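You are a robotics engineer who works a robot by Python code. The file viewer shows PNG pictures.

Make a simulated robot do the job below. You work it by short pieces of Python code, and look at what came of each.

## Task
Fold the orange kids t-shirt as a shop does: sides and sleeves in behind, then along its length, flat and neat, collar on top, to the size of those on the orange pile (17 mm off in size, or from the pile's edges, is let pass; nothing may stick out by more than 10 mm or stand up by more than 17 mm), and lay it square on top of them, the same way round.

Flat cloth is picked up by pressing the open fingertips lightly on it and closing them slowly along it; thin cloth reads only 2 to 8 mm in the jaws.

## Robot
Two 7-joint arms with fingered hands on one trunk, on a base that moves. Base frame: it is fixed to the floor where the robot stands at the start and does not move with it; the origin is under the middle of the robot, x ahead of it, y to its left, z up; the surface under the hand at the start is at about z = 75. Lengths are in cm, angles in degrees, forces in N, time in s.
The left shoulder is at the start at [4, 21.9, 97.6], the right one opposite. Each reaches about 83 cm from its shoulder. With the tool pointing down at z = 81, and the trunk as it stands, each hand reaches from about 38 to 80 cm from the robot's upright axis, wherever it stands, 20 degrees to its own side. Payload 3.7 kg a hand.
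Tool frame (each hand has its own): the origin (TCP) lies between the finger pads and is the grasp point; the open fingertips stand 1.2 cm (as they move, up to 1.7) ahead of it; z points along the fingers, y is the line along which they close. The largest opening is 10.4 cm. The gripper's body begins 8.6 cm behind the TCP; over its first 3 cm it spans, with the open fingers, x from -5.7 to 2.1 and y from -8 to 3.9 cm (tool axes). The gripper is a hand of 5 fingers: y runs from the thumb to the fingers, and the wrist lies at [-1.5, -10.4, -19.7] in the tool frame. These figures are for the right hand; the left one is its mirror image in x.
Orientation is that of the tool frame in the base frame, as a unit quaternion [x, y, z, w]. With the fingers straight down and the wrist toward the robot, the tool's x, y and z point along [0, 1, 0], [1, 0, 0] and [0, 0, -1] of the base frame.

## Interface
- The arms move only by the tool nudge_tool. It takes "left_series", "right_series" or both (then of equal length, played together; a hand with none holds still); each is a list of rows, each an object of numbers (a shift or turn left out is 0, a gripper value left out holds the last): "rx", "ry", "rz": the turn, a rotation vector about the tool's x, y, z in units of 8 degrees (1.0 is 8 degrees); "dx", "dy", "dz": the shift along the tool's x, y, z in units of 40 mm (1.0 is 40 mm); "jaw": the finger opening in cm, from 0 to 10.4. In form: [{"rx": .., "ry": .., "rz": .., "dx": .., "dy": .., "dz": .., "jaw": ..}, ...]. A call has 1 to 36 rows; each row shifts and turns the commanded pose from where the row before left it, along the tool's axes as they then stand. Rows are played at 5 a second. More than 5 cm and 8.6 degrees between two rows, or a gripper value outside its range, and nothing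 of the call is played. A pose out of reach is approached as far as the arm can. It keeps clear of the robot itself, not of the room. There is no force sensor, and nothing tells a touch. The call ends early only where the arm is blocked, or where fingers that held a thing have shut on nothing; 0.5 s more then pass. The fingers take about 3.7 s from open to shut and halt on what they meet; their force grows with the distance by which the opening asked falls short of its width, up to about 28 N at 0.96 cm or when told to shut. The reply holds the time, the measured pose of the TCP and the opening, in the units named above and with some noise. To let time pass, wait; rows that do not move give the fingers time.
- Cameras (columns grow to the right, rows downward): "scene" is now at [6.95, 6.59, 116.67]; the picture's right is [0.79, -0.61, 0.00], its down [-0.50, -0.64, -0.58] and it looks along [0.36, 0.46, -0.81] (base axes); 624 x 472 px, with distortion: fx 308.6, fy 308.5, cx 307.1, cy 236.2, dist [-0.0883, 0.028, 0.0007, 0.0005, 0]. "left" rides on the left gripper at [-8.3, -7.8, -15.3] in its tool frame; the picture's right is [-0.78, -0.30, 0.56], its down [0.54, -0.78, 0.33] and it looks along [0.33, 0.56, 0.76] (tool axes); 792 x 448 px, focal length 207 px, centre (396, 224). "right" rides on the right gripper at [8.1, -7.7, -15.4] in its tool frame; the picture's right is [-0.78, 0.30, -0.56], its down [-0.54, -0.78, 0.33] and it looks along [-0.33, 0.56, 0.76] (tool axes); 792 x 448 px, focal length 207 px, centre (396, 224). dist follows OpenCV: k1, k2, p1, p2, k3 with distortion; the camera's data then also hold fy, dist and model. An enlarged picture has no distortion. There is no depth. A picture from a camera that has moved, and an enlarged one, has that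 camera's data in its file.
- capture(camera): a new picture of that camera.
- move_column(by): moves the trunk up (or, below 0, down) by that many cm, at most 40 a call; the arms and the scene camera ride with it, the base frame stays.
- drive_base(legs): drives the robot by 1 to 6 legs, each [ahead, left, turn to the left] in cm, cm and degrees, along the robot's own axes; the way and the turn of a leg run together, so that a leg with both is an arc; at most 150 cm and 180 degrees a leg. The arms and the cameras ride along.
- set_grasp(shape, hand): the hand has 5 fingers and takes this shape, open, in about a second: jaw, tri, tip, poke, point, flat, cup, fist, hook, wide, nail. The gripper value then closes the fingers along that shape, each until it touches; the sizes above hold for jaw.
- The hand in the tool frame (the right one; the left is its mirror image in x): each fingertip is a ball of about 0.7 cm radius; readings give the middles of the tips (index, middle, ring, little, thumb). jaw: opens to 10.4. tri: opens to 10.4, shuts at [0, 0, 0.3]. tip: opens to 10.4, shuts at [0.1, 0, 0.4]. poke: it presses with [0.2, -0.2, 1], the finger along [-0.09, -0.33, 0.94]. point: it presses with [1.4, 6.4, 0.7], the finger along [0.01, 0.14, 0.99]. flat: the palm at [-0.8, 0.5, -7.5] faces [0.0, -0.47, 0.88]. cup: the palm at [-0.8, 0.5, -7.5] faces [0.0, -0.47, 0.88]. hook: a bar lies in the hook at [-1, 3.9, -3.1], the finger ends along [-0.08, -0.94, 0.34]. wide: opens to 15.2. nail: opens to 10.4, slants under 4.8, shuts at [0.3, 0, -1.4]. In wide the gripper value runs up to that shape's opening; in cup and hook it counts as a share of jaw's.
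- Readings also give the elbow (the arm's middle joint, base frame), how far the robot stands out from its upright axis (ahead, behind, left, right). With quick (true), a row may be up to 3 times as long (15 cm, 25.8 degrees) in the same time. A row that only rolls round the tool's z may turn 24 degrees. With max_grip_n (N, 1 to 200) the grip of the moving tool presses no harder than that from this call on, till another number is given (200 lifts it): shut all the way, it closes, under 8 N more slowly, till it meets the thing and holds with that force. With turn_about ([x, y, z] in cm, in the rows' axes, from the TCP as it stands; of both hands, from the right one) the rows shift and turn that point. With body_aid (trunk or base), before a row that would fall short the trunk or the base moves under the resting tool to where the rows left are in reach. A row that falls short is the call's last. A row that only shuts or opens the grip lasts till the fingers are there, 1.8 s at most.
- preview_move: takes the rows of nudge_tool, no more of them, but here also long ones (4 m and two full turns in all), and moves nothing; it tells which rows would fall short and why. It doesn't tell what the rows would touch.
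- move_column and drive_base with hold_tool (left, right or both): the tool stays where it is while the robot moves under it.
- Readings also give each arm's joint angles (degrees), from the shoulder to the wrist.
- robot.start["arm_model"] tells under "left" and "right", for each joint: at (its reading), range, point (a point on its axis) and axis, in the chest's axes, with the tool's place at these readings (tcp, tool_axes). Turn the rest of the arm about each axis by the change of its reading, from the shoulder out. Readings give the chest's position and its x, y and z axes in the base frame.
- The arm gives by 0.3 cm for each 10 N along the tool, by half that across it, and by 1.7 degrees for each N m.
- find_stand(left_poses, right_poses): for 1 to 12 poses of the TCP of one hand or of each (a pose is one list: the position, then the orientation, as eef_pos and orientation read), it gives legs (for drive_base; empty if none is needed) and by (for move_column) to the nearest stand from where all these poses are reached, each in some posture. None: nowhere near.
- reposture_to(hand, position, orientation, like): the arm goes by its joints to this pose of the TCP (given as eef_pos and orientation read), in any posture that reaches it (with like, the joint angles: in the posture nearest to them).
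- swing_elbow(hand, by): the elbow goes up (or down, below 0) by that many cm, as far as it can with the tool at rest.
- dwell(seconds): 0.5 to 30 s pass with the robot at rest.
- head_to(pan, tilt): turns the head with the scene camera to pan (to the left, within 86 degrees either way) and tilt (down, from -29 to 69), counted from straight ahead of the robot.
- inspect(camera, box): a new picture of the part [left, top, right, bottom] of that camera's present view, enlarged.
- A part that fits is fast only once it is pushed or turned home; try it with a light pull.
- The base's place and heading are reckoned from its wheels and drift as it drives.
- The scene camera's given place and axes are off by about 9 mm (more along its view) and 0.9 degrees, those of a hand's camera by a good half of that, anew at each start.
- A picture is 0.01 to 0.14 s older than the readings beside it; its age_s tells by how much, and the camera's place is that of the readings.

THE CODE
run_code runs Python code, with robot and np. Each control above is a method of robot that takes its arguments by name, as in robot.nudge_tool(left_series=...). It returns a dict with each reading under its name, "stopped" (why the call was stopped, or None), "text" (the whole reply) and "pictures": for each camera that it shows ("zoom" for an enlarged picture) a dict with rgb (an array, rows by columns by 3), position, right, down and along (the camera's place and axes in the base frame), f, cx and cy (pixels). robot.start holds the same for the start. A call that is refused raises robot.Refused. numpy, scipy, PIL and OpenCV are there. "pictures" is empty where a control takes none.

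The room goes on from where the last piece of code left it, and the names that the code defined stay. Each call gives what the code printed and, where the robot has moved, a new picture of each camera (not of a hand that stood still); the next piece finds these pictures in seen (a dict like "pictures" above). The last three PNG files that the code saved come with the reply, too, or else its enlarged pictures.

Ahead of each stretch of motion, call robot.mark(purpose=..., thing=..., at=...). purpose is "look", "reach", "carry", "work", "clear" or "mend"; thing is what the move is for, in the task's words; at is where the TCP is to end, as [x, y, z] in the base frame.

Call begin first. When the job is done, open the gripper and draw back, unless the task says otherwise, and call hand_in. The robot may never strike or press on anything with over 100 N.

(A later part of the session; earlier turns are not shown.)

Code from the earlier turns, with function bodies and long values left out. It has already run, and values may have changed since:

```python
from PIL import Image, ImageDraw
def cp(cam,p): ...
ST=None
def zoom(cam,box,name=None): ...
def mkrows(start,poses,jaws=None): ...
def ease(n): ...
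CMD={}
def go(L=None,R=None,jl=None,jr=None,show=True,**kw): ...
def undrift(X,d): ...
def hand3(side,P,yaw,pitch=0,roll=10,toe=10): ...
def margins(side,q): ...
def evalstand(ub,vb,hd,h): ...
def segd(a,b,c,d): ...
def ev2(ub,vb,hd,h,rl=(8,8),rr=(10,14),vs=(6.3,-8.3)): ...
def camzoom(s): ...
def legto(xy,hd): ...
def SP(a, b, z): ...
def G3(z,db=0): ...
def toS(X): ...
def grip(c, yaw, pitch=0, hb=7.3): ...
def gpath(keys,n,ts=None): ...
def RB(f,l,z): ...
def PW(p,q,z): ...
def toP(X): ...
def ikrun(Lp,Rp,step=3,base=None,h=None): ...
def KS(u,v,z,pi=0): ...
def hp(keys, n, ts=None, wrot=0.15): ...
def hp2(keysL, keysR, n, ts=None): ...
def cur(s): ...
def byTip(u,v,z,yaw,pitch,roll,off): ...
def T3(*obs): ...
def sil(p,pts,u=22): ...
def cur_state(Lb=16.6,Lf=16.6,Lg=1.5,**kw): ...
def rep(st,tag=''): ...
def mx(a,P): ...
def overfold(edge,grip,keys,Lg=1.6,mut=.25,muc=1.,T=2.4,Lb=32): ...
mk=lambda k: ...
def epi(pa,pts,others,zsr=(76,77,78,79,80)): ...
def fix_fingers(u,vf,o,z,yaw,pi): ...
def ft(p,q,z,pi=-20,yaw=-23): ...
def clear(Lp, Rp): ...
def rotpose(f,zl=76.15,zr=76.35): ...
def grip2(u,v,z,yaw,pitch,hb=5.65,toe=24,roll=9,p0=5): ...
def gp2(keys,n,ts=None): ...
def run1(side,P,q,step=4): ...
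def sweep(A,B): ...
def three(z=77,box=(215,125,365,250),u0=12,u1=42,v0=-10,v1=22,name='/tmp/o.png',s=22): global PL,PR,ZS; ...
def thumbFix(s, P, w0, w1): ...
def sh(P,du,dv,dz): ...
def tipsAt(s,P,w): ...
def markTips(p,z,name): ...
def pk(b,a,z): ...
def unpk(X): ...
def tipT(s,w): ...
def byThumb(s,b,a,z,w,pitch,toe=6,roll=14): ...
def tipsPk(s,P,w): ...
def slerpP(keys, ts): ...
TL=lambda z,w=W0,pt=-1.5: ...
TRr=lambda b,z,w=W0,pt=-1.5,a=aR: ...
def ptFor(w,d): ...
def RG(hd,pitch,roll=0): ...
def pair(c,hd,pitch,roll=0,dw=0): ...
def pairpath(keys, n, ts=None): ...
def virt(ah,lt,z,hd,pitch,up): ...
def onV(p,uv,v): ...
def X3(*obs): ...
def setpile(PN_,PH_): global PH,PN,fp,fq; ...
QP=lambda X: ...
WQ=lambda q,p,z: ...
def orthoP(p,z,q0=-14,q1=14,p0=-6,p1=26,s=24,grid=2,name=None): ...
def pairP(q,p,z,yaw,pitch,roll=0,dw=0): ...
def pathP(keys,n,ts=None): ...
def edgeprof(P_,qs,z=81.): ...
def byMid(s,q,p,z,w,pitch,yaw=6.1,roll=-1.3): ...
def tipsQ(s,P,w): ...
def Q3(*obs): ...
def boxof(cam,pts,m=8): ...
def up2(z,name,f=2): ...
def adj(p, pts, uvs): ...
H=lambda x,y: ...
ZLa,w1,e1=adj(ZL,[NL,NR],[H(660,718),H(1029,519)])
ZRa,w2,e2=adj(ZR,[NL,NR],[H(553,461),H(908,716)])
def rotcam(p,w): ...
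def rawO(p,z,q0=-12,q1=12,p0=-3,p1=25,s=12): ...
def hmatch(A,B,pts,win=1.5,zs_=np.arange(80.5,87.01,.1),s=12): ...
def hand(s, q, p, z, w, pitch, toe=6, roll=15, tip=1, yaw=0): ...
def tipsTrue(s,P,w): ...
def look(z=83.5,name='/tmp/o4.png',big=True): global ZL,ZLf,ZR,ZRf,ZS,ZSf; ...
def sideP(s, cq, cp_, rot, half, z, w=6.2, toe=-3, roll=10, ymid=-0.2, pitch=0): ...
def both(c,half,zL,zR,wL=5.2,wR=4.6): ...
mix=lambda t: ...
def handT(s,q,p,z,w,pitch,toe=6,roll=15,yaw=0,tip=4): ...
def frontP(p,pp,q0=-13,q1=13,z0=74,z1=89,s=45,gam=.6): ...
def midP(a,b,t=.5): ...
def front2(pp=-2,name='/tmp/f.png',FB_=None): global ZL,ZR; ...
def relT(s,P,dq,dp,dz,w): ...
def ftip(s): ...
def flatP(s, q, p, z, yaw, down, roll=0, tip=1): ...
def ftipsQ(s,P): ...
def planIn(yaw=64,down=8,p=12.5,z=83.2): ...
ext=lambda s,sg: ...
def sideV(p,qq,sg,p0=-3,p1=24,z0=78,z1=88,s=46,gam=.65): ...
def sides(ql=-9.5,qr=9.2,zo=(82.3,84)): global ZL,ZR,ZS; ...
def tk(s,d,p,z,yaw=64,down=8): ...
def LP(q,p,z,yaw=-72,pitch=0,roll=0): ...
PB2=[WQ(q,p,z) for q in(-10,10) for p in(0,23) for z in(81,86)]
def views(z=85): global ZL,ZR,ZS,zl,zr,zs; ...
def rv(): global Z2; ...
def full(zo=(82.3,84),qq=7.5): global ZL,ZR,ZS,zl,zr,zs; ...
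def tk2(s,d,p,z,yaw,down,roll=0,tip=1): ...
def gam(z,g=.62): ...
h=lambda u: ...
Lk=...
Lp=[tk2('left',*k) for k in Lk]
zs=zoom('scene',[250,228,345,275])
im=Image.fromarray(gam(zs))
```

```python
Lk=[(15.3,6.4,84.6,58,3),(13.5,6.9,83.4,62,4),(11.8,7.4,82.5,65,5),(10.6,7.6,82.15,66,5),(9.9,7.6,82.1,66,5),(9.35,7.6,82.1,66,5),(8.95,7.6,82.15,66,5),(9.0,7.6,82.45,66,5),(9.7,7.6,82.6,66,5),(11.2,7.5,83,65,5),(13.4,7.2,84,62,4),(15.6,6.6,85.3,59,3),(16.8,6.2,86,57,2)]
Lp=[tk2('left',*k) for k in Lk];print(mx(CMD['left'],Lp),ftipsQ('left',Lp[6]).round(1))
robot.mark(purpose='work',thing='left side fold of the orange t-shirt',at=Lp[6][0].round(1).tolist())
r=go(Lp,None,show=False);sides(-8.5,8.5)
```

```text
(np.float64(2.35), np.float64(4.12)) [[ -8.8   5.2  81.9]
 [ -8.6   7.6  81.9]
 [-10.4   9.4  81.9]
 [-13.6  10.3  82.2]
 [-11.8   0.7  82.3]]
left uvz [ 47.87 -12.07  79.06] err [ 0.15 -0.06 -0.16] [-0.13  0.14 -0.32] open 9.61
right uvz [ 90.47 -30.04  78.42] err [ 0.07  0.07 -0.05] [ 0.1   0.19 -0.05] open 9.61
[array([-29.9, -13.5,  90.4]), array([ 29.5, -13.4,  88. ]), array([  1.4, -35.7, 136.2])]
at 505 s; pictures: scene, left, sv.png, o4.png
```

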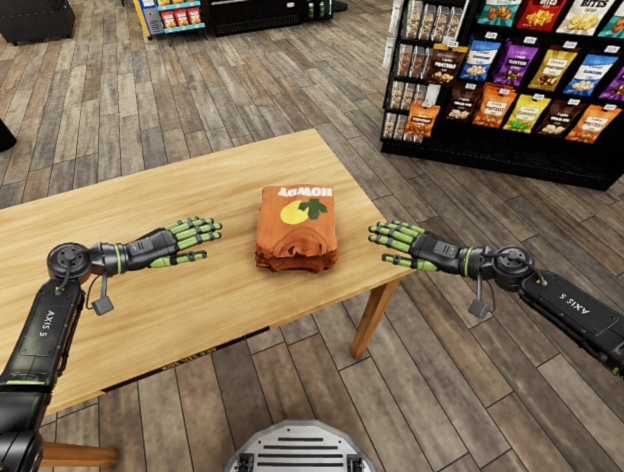

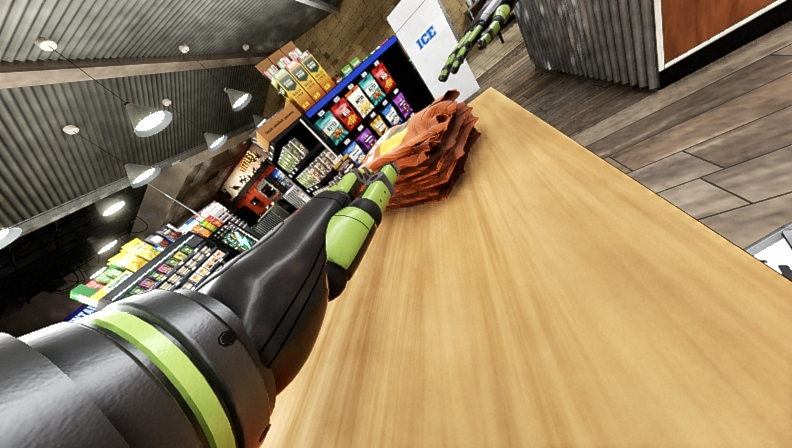

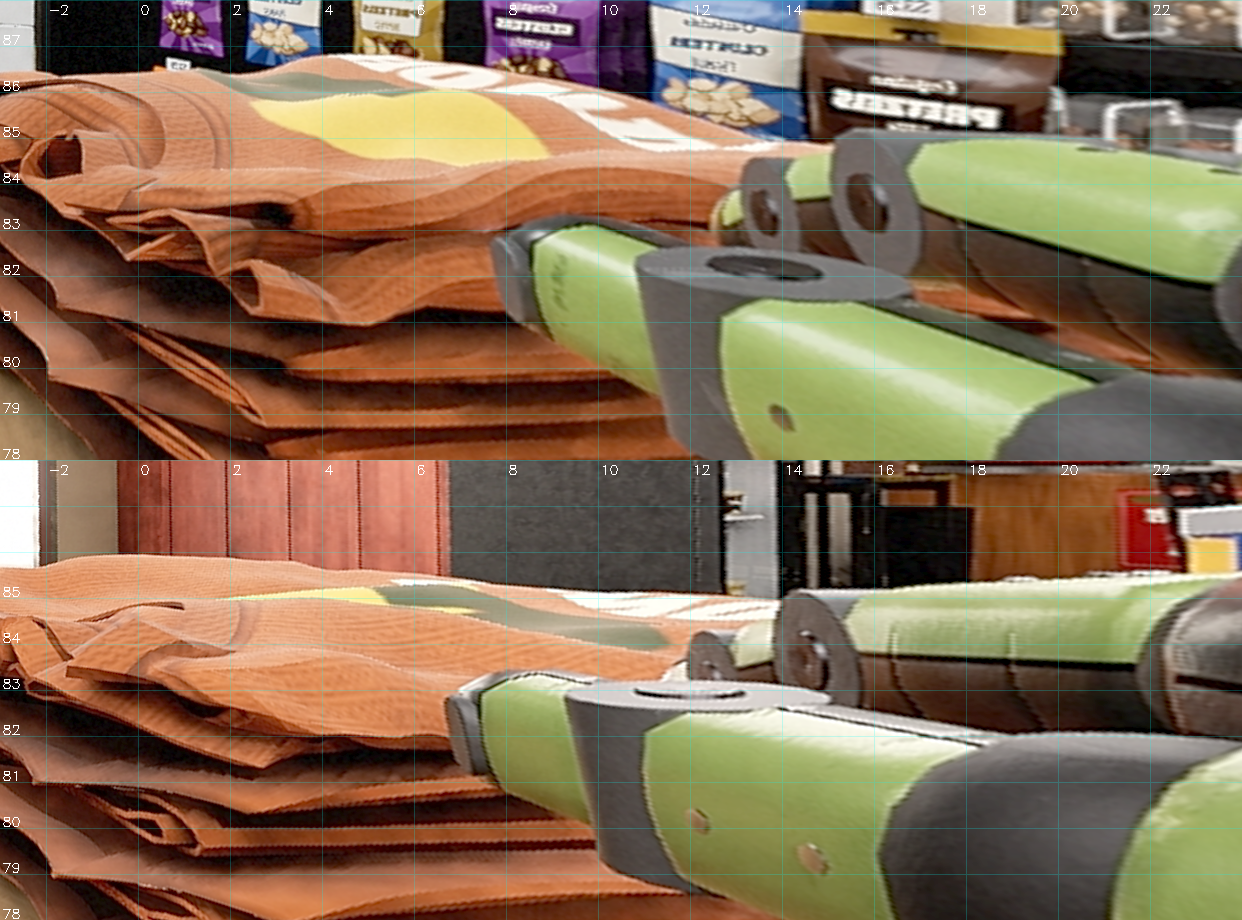

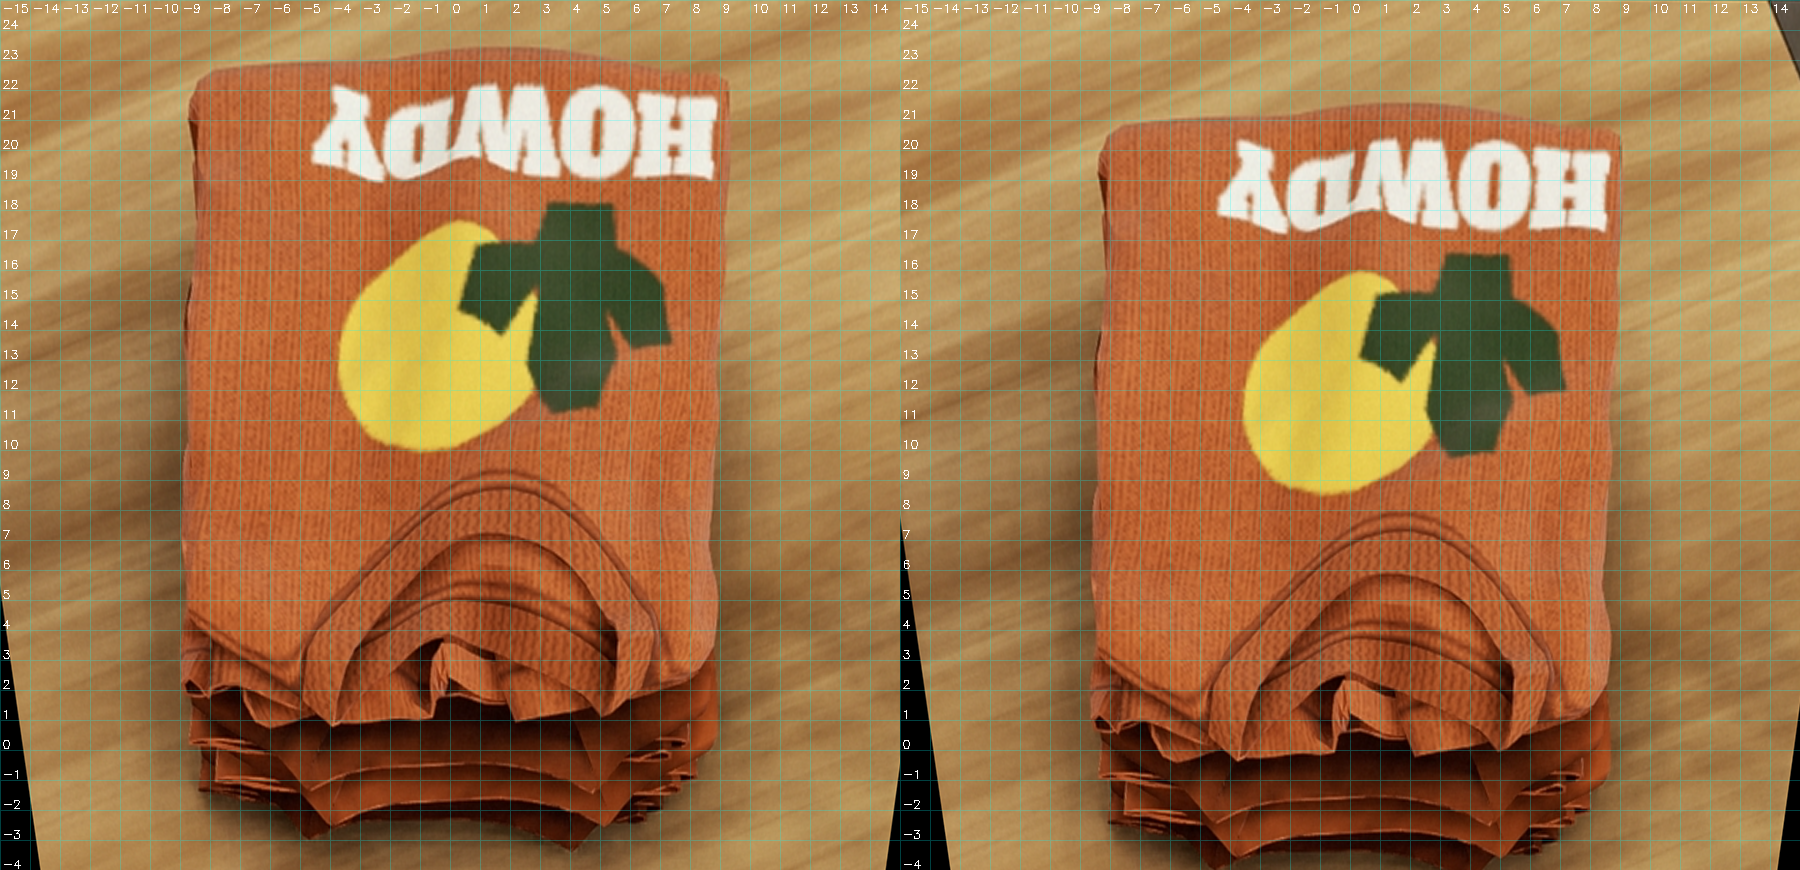

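```python
LE=tk2('left',21,0,97,46,14);RE=tk2('right',21,0,97,46,14)
Lp=slerpP([CMD['left'],LE],ease(7));Rp=slerpP([CMD['right'],RE],ease(7));print(mx(CMD['left'],Lp),mx(CMD['right'],Rp))
pv=robot.preview_move(left_series=mkrows(CMD['left'],Lp),right_series=mkrows(CMD['right'],Rp));print(pv['text'][:22])
robot.mark(purpose='clear',thing='orange pile',at=RE[0].round(1).tolist())
if pv['text'].startswith('every row'): r=go(Lp,Rp,show=False)
zl=zoom('left',boxof('left',PB2,2));zr=zoom('right',boxof('right',PB2,2));zs=zoom('scene',[240,175,352,280])
ZL=rotcam(cp('left',zl),w1);ZR=rotcam(cp('right',zr),w2);ZS=cp('scene',zs)
Image.fromarray(np.hstack([orthoP(P,83.7,q0=-12,q1=12,p0=-3,p1=25,s=26,grid=2) for P in(ZS,ZL,ZR)])).save('/tmp/o4.png')
up2(zs,'/tmp/zs.png');Image.fromarray(np.vstack([zl['rgb'],zr['rgb']])).resize((1188,1344),Image.LANCZOS).save('/tmp/zz.png')
print([QP(np.array(p['position'])).round(1) for p in(ZL,ZR,ZS)])
```

```text
(np.float64(2.97), np.float64(3.06)) (np.float64(3.06), np.float64(2.94))
every row is in reach

left uvz [ 41.14 -18.21  91.97] err [ 0.09 -0.03 -0.19] [ 0.02  0.03 -0.15] open 9.61
right uvz [ 91.37 -39.05  91.99] err [ 0.05  0.05 -0.02] [ 0.06  0.01 -0.04] open 9.61
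[array([-28.9, -21. , 105.9]), array([ 29.6, -20.8, 104.1]), array([  1.4, -35.8, 136.3])]
at 507 s; pictures: scene, right, left, o4.png, zs.png, zz.png
```

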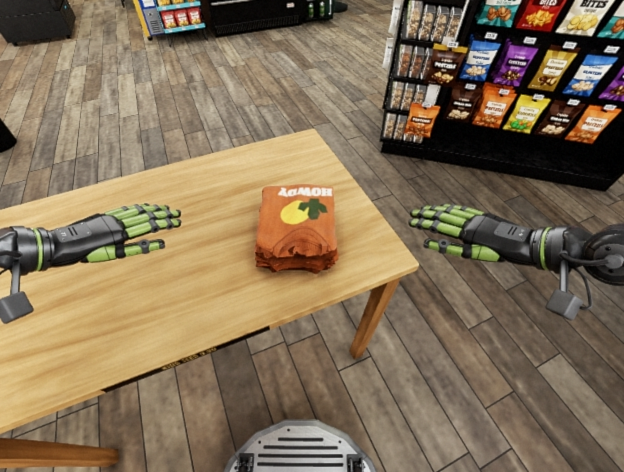

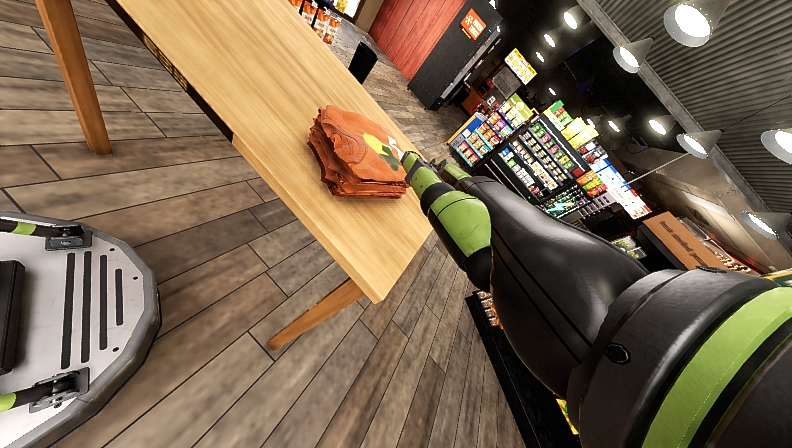

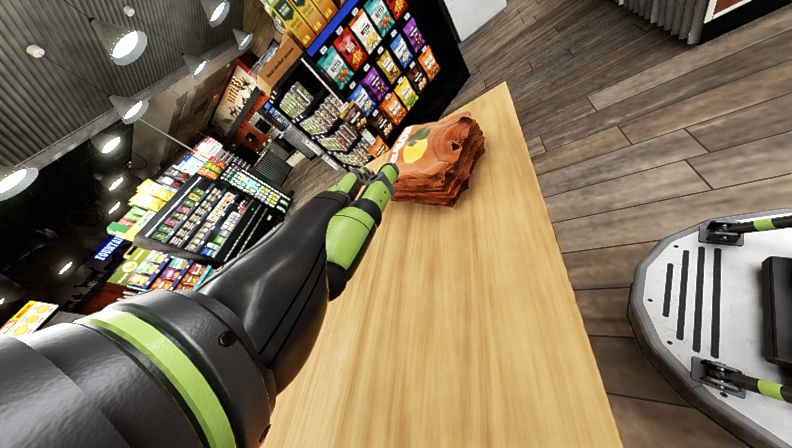

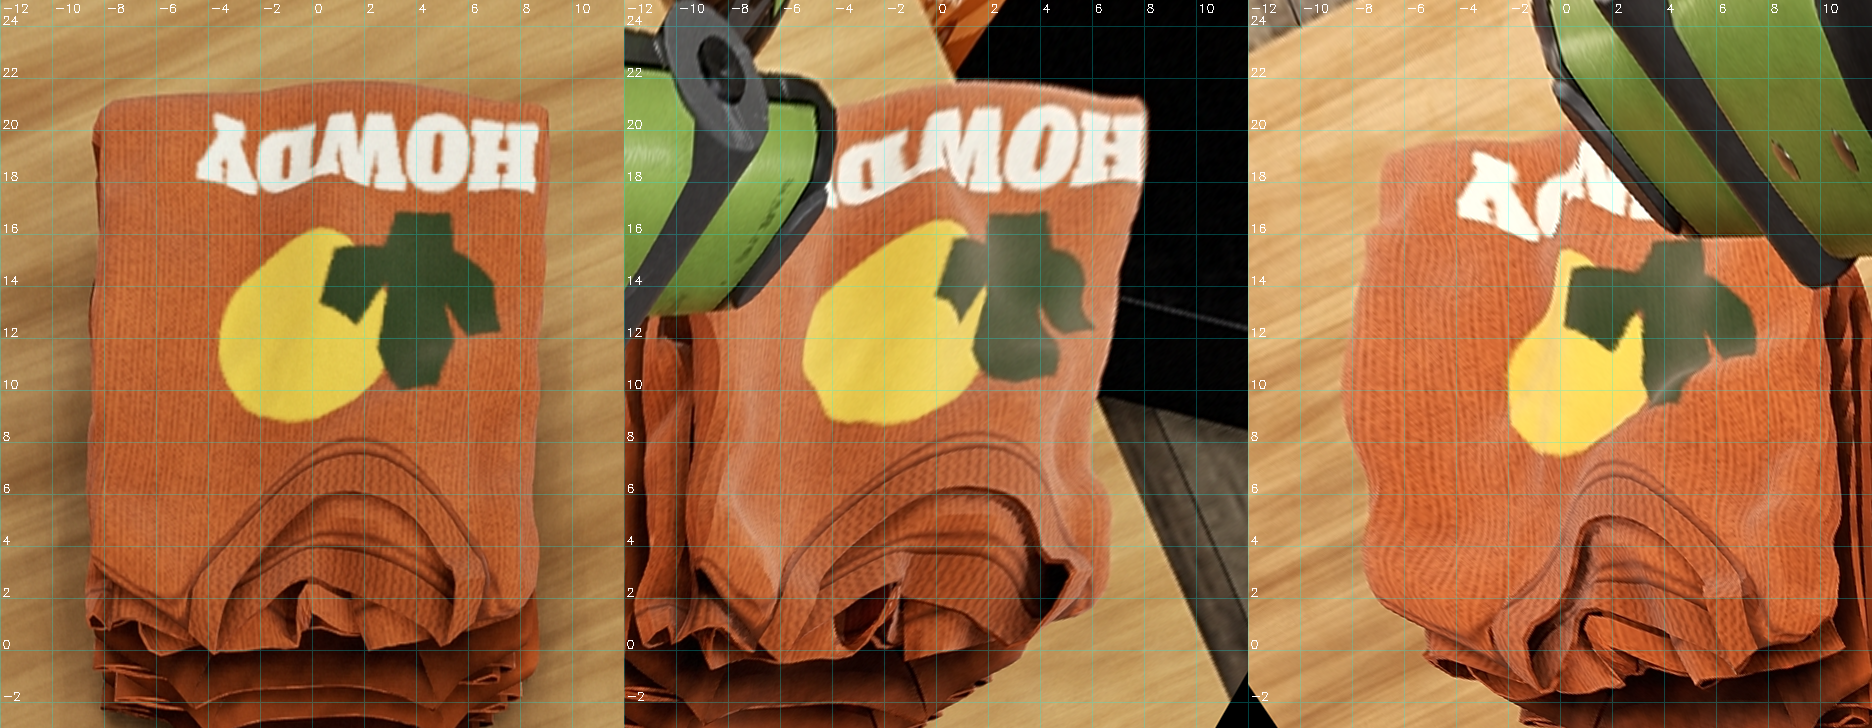

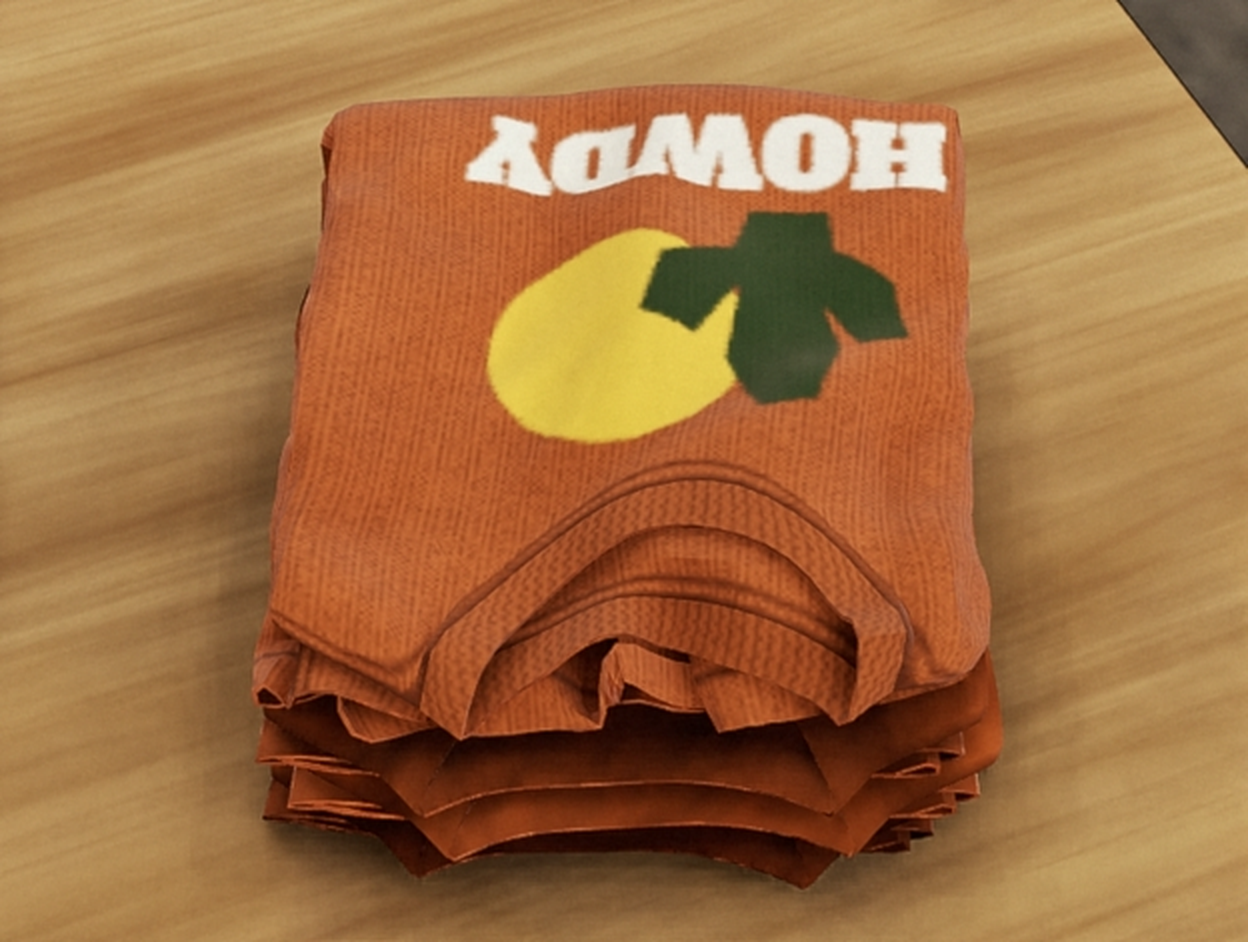

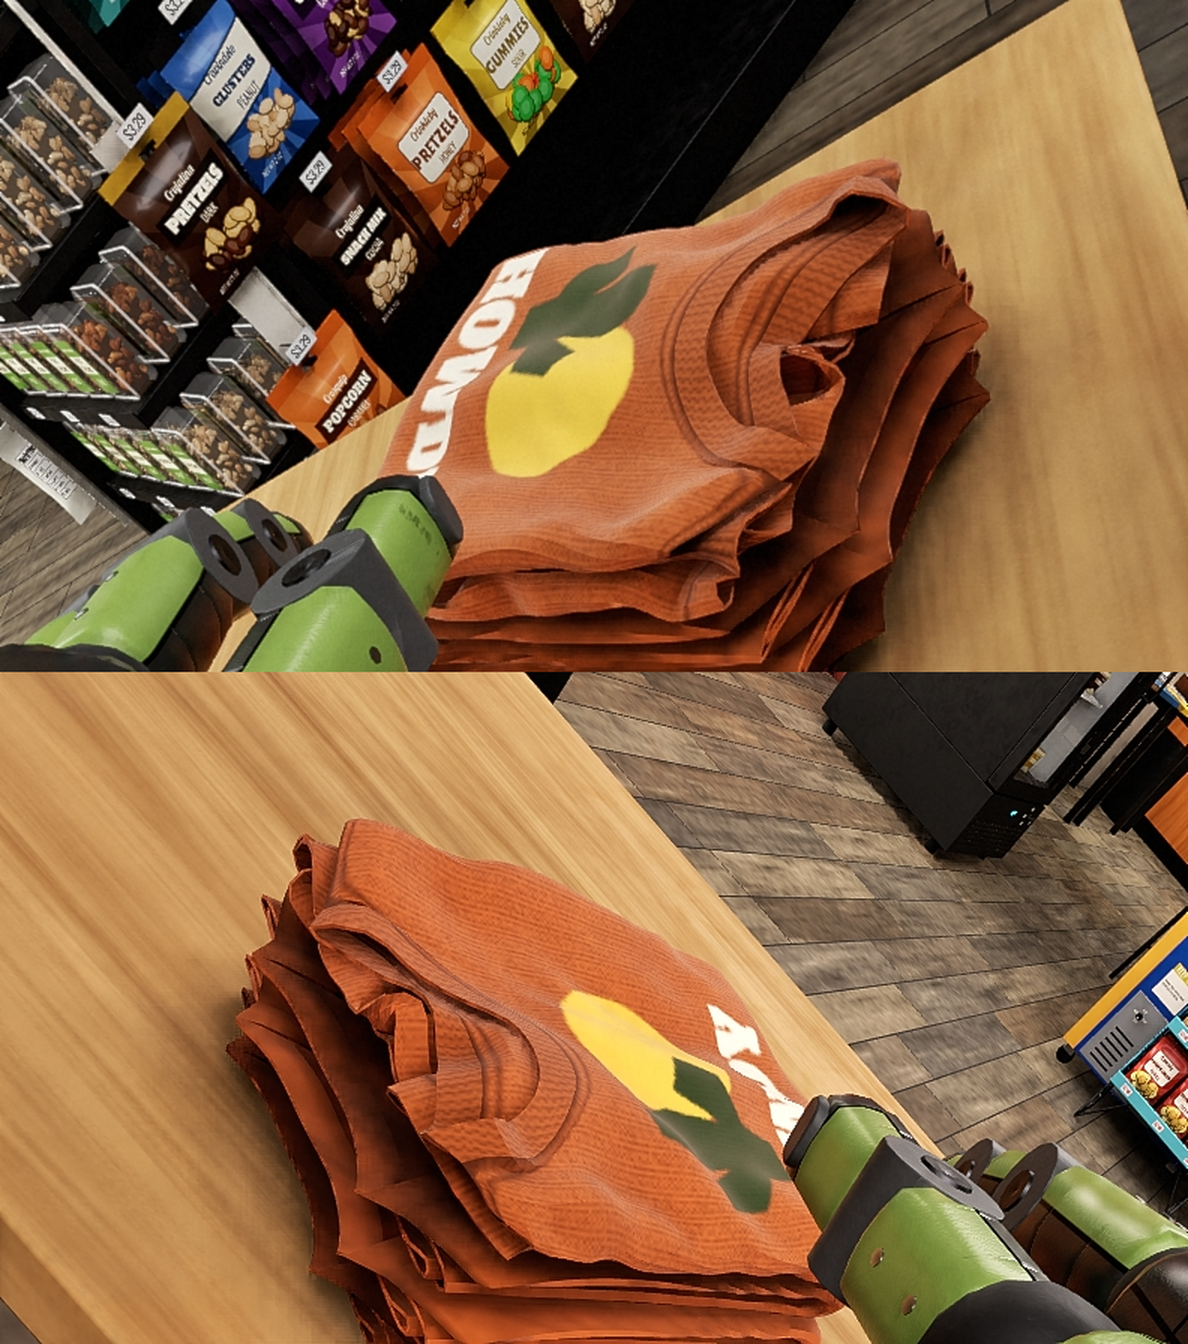

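Request:
hand_in()

```text
Handed in.
```

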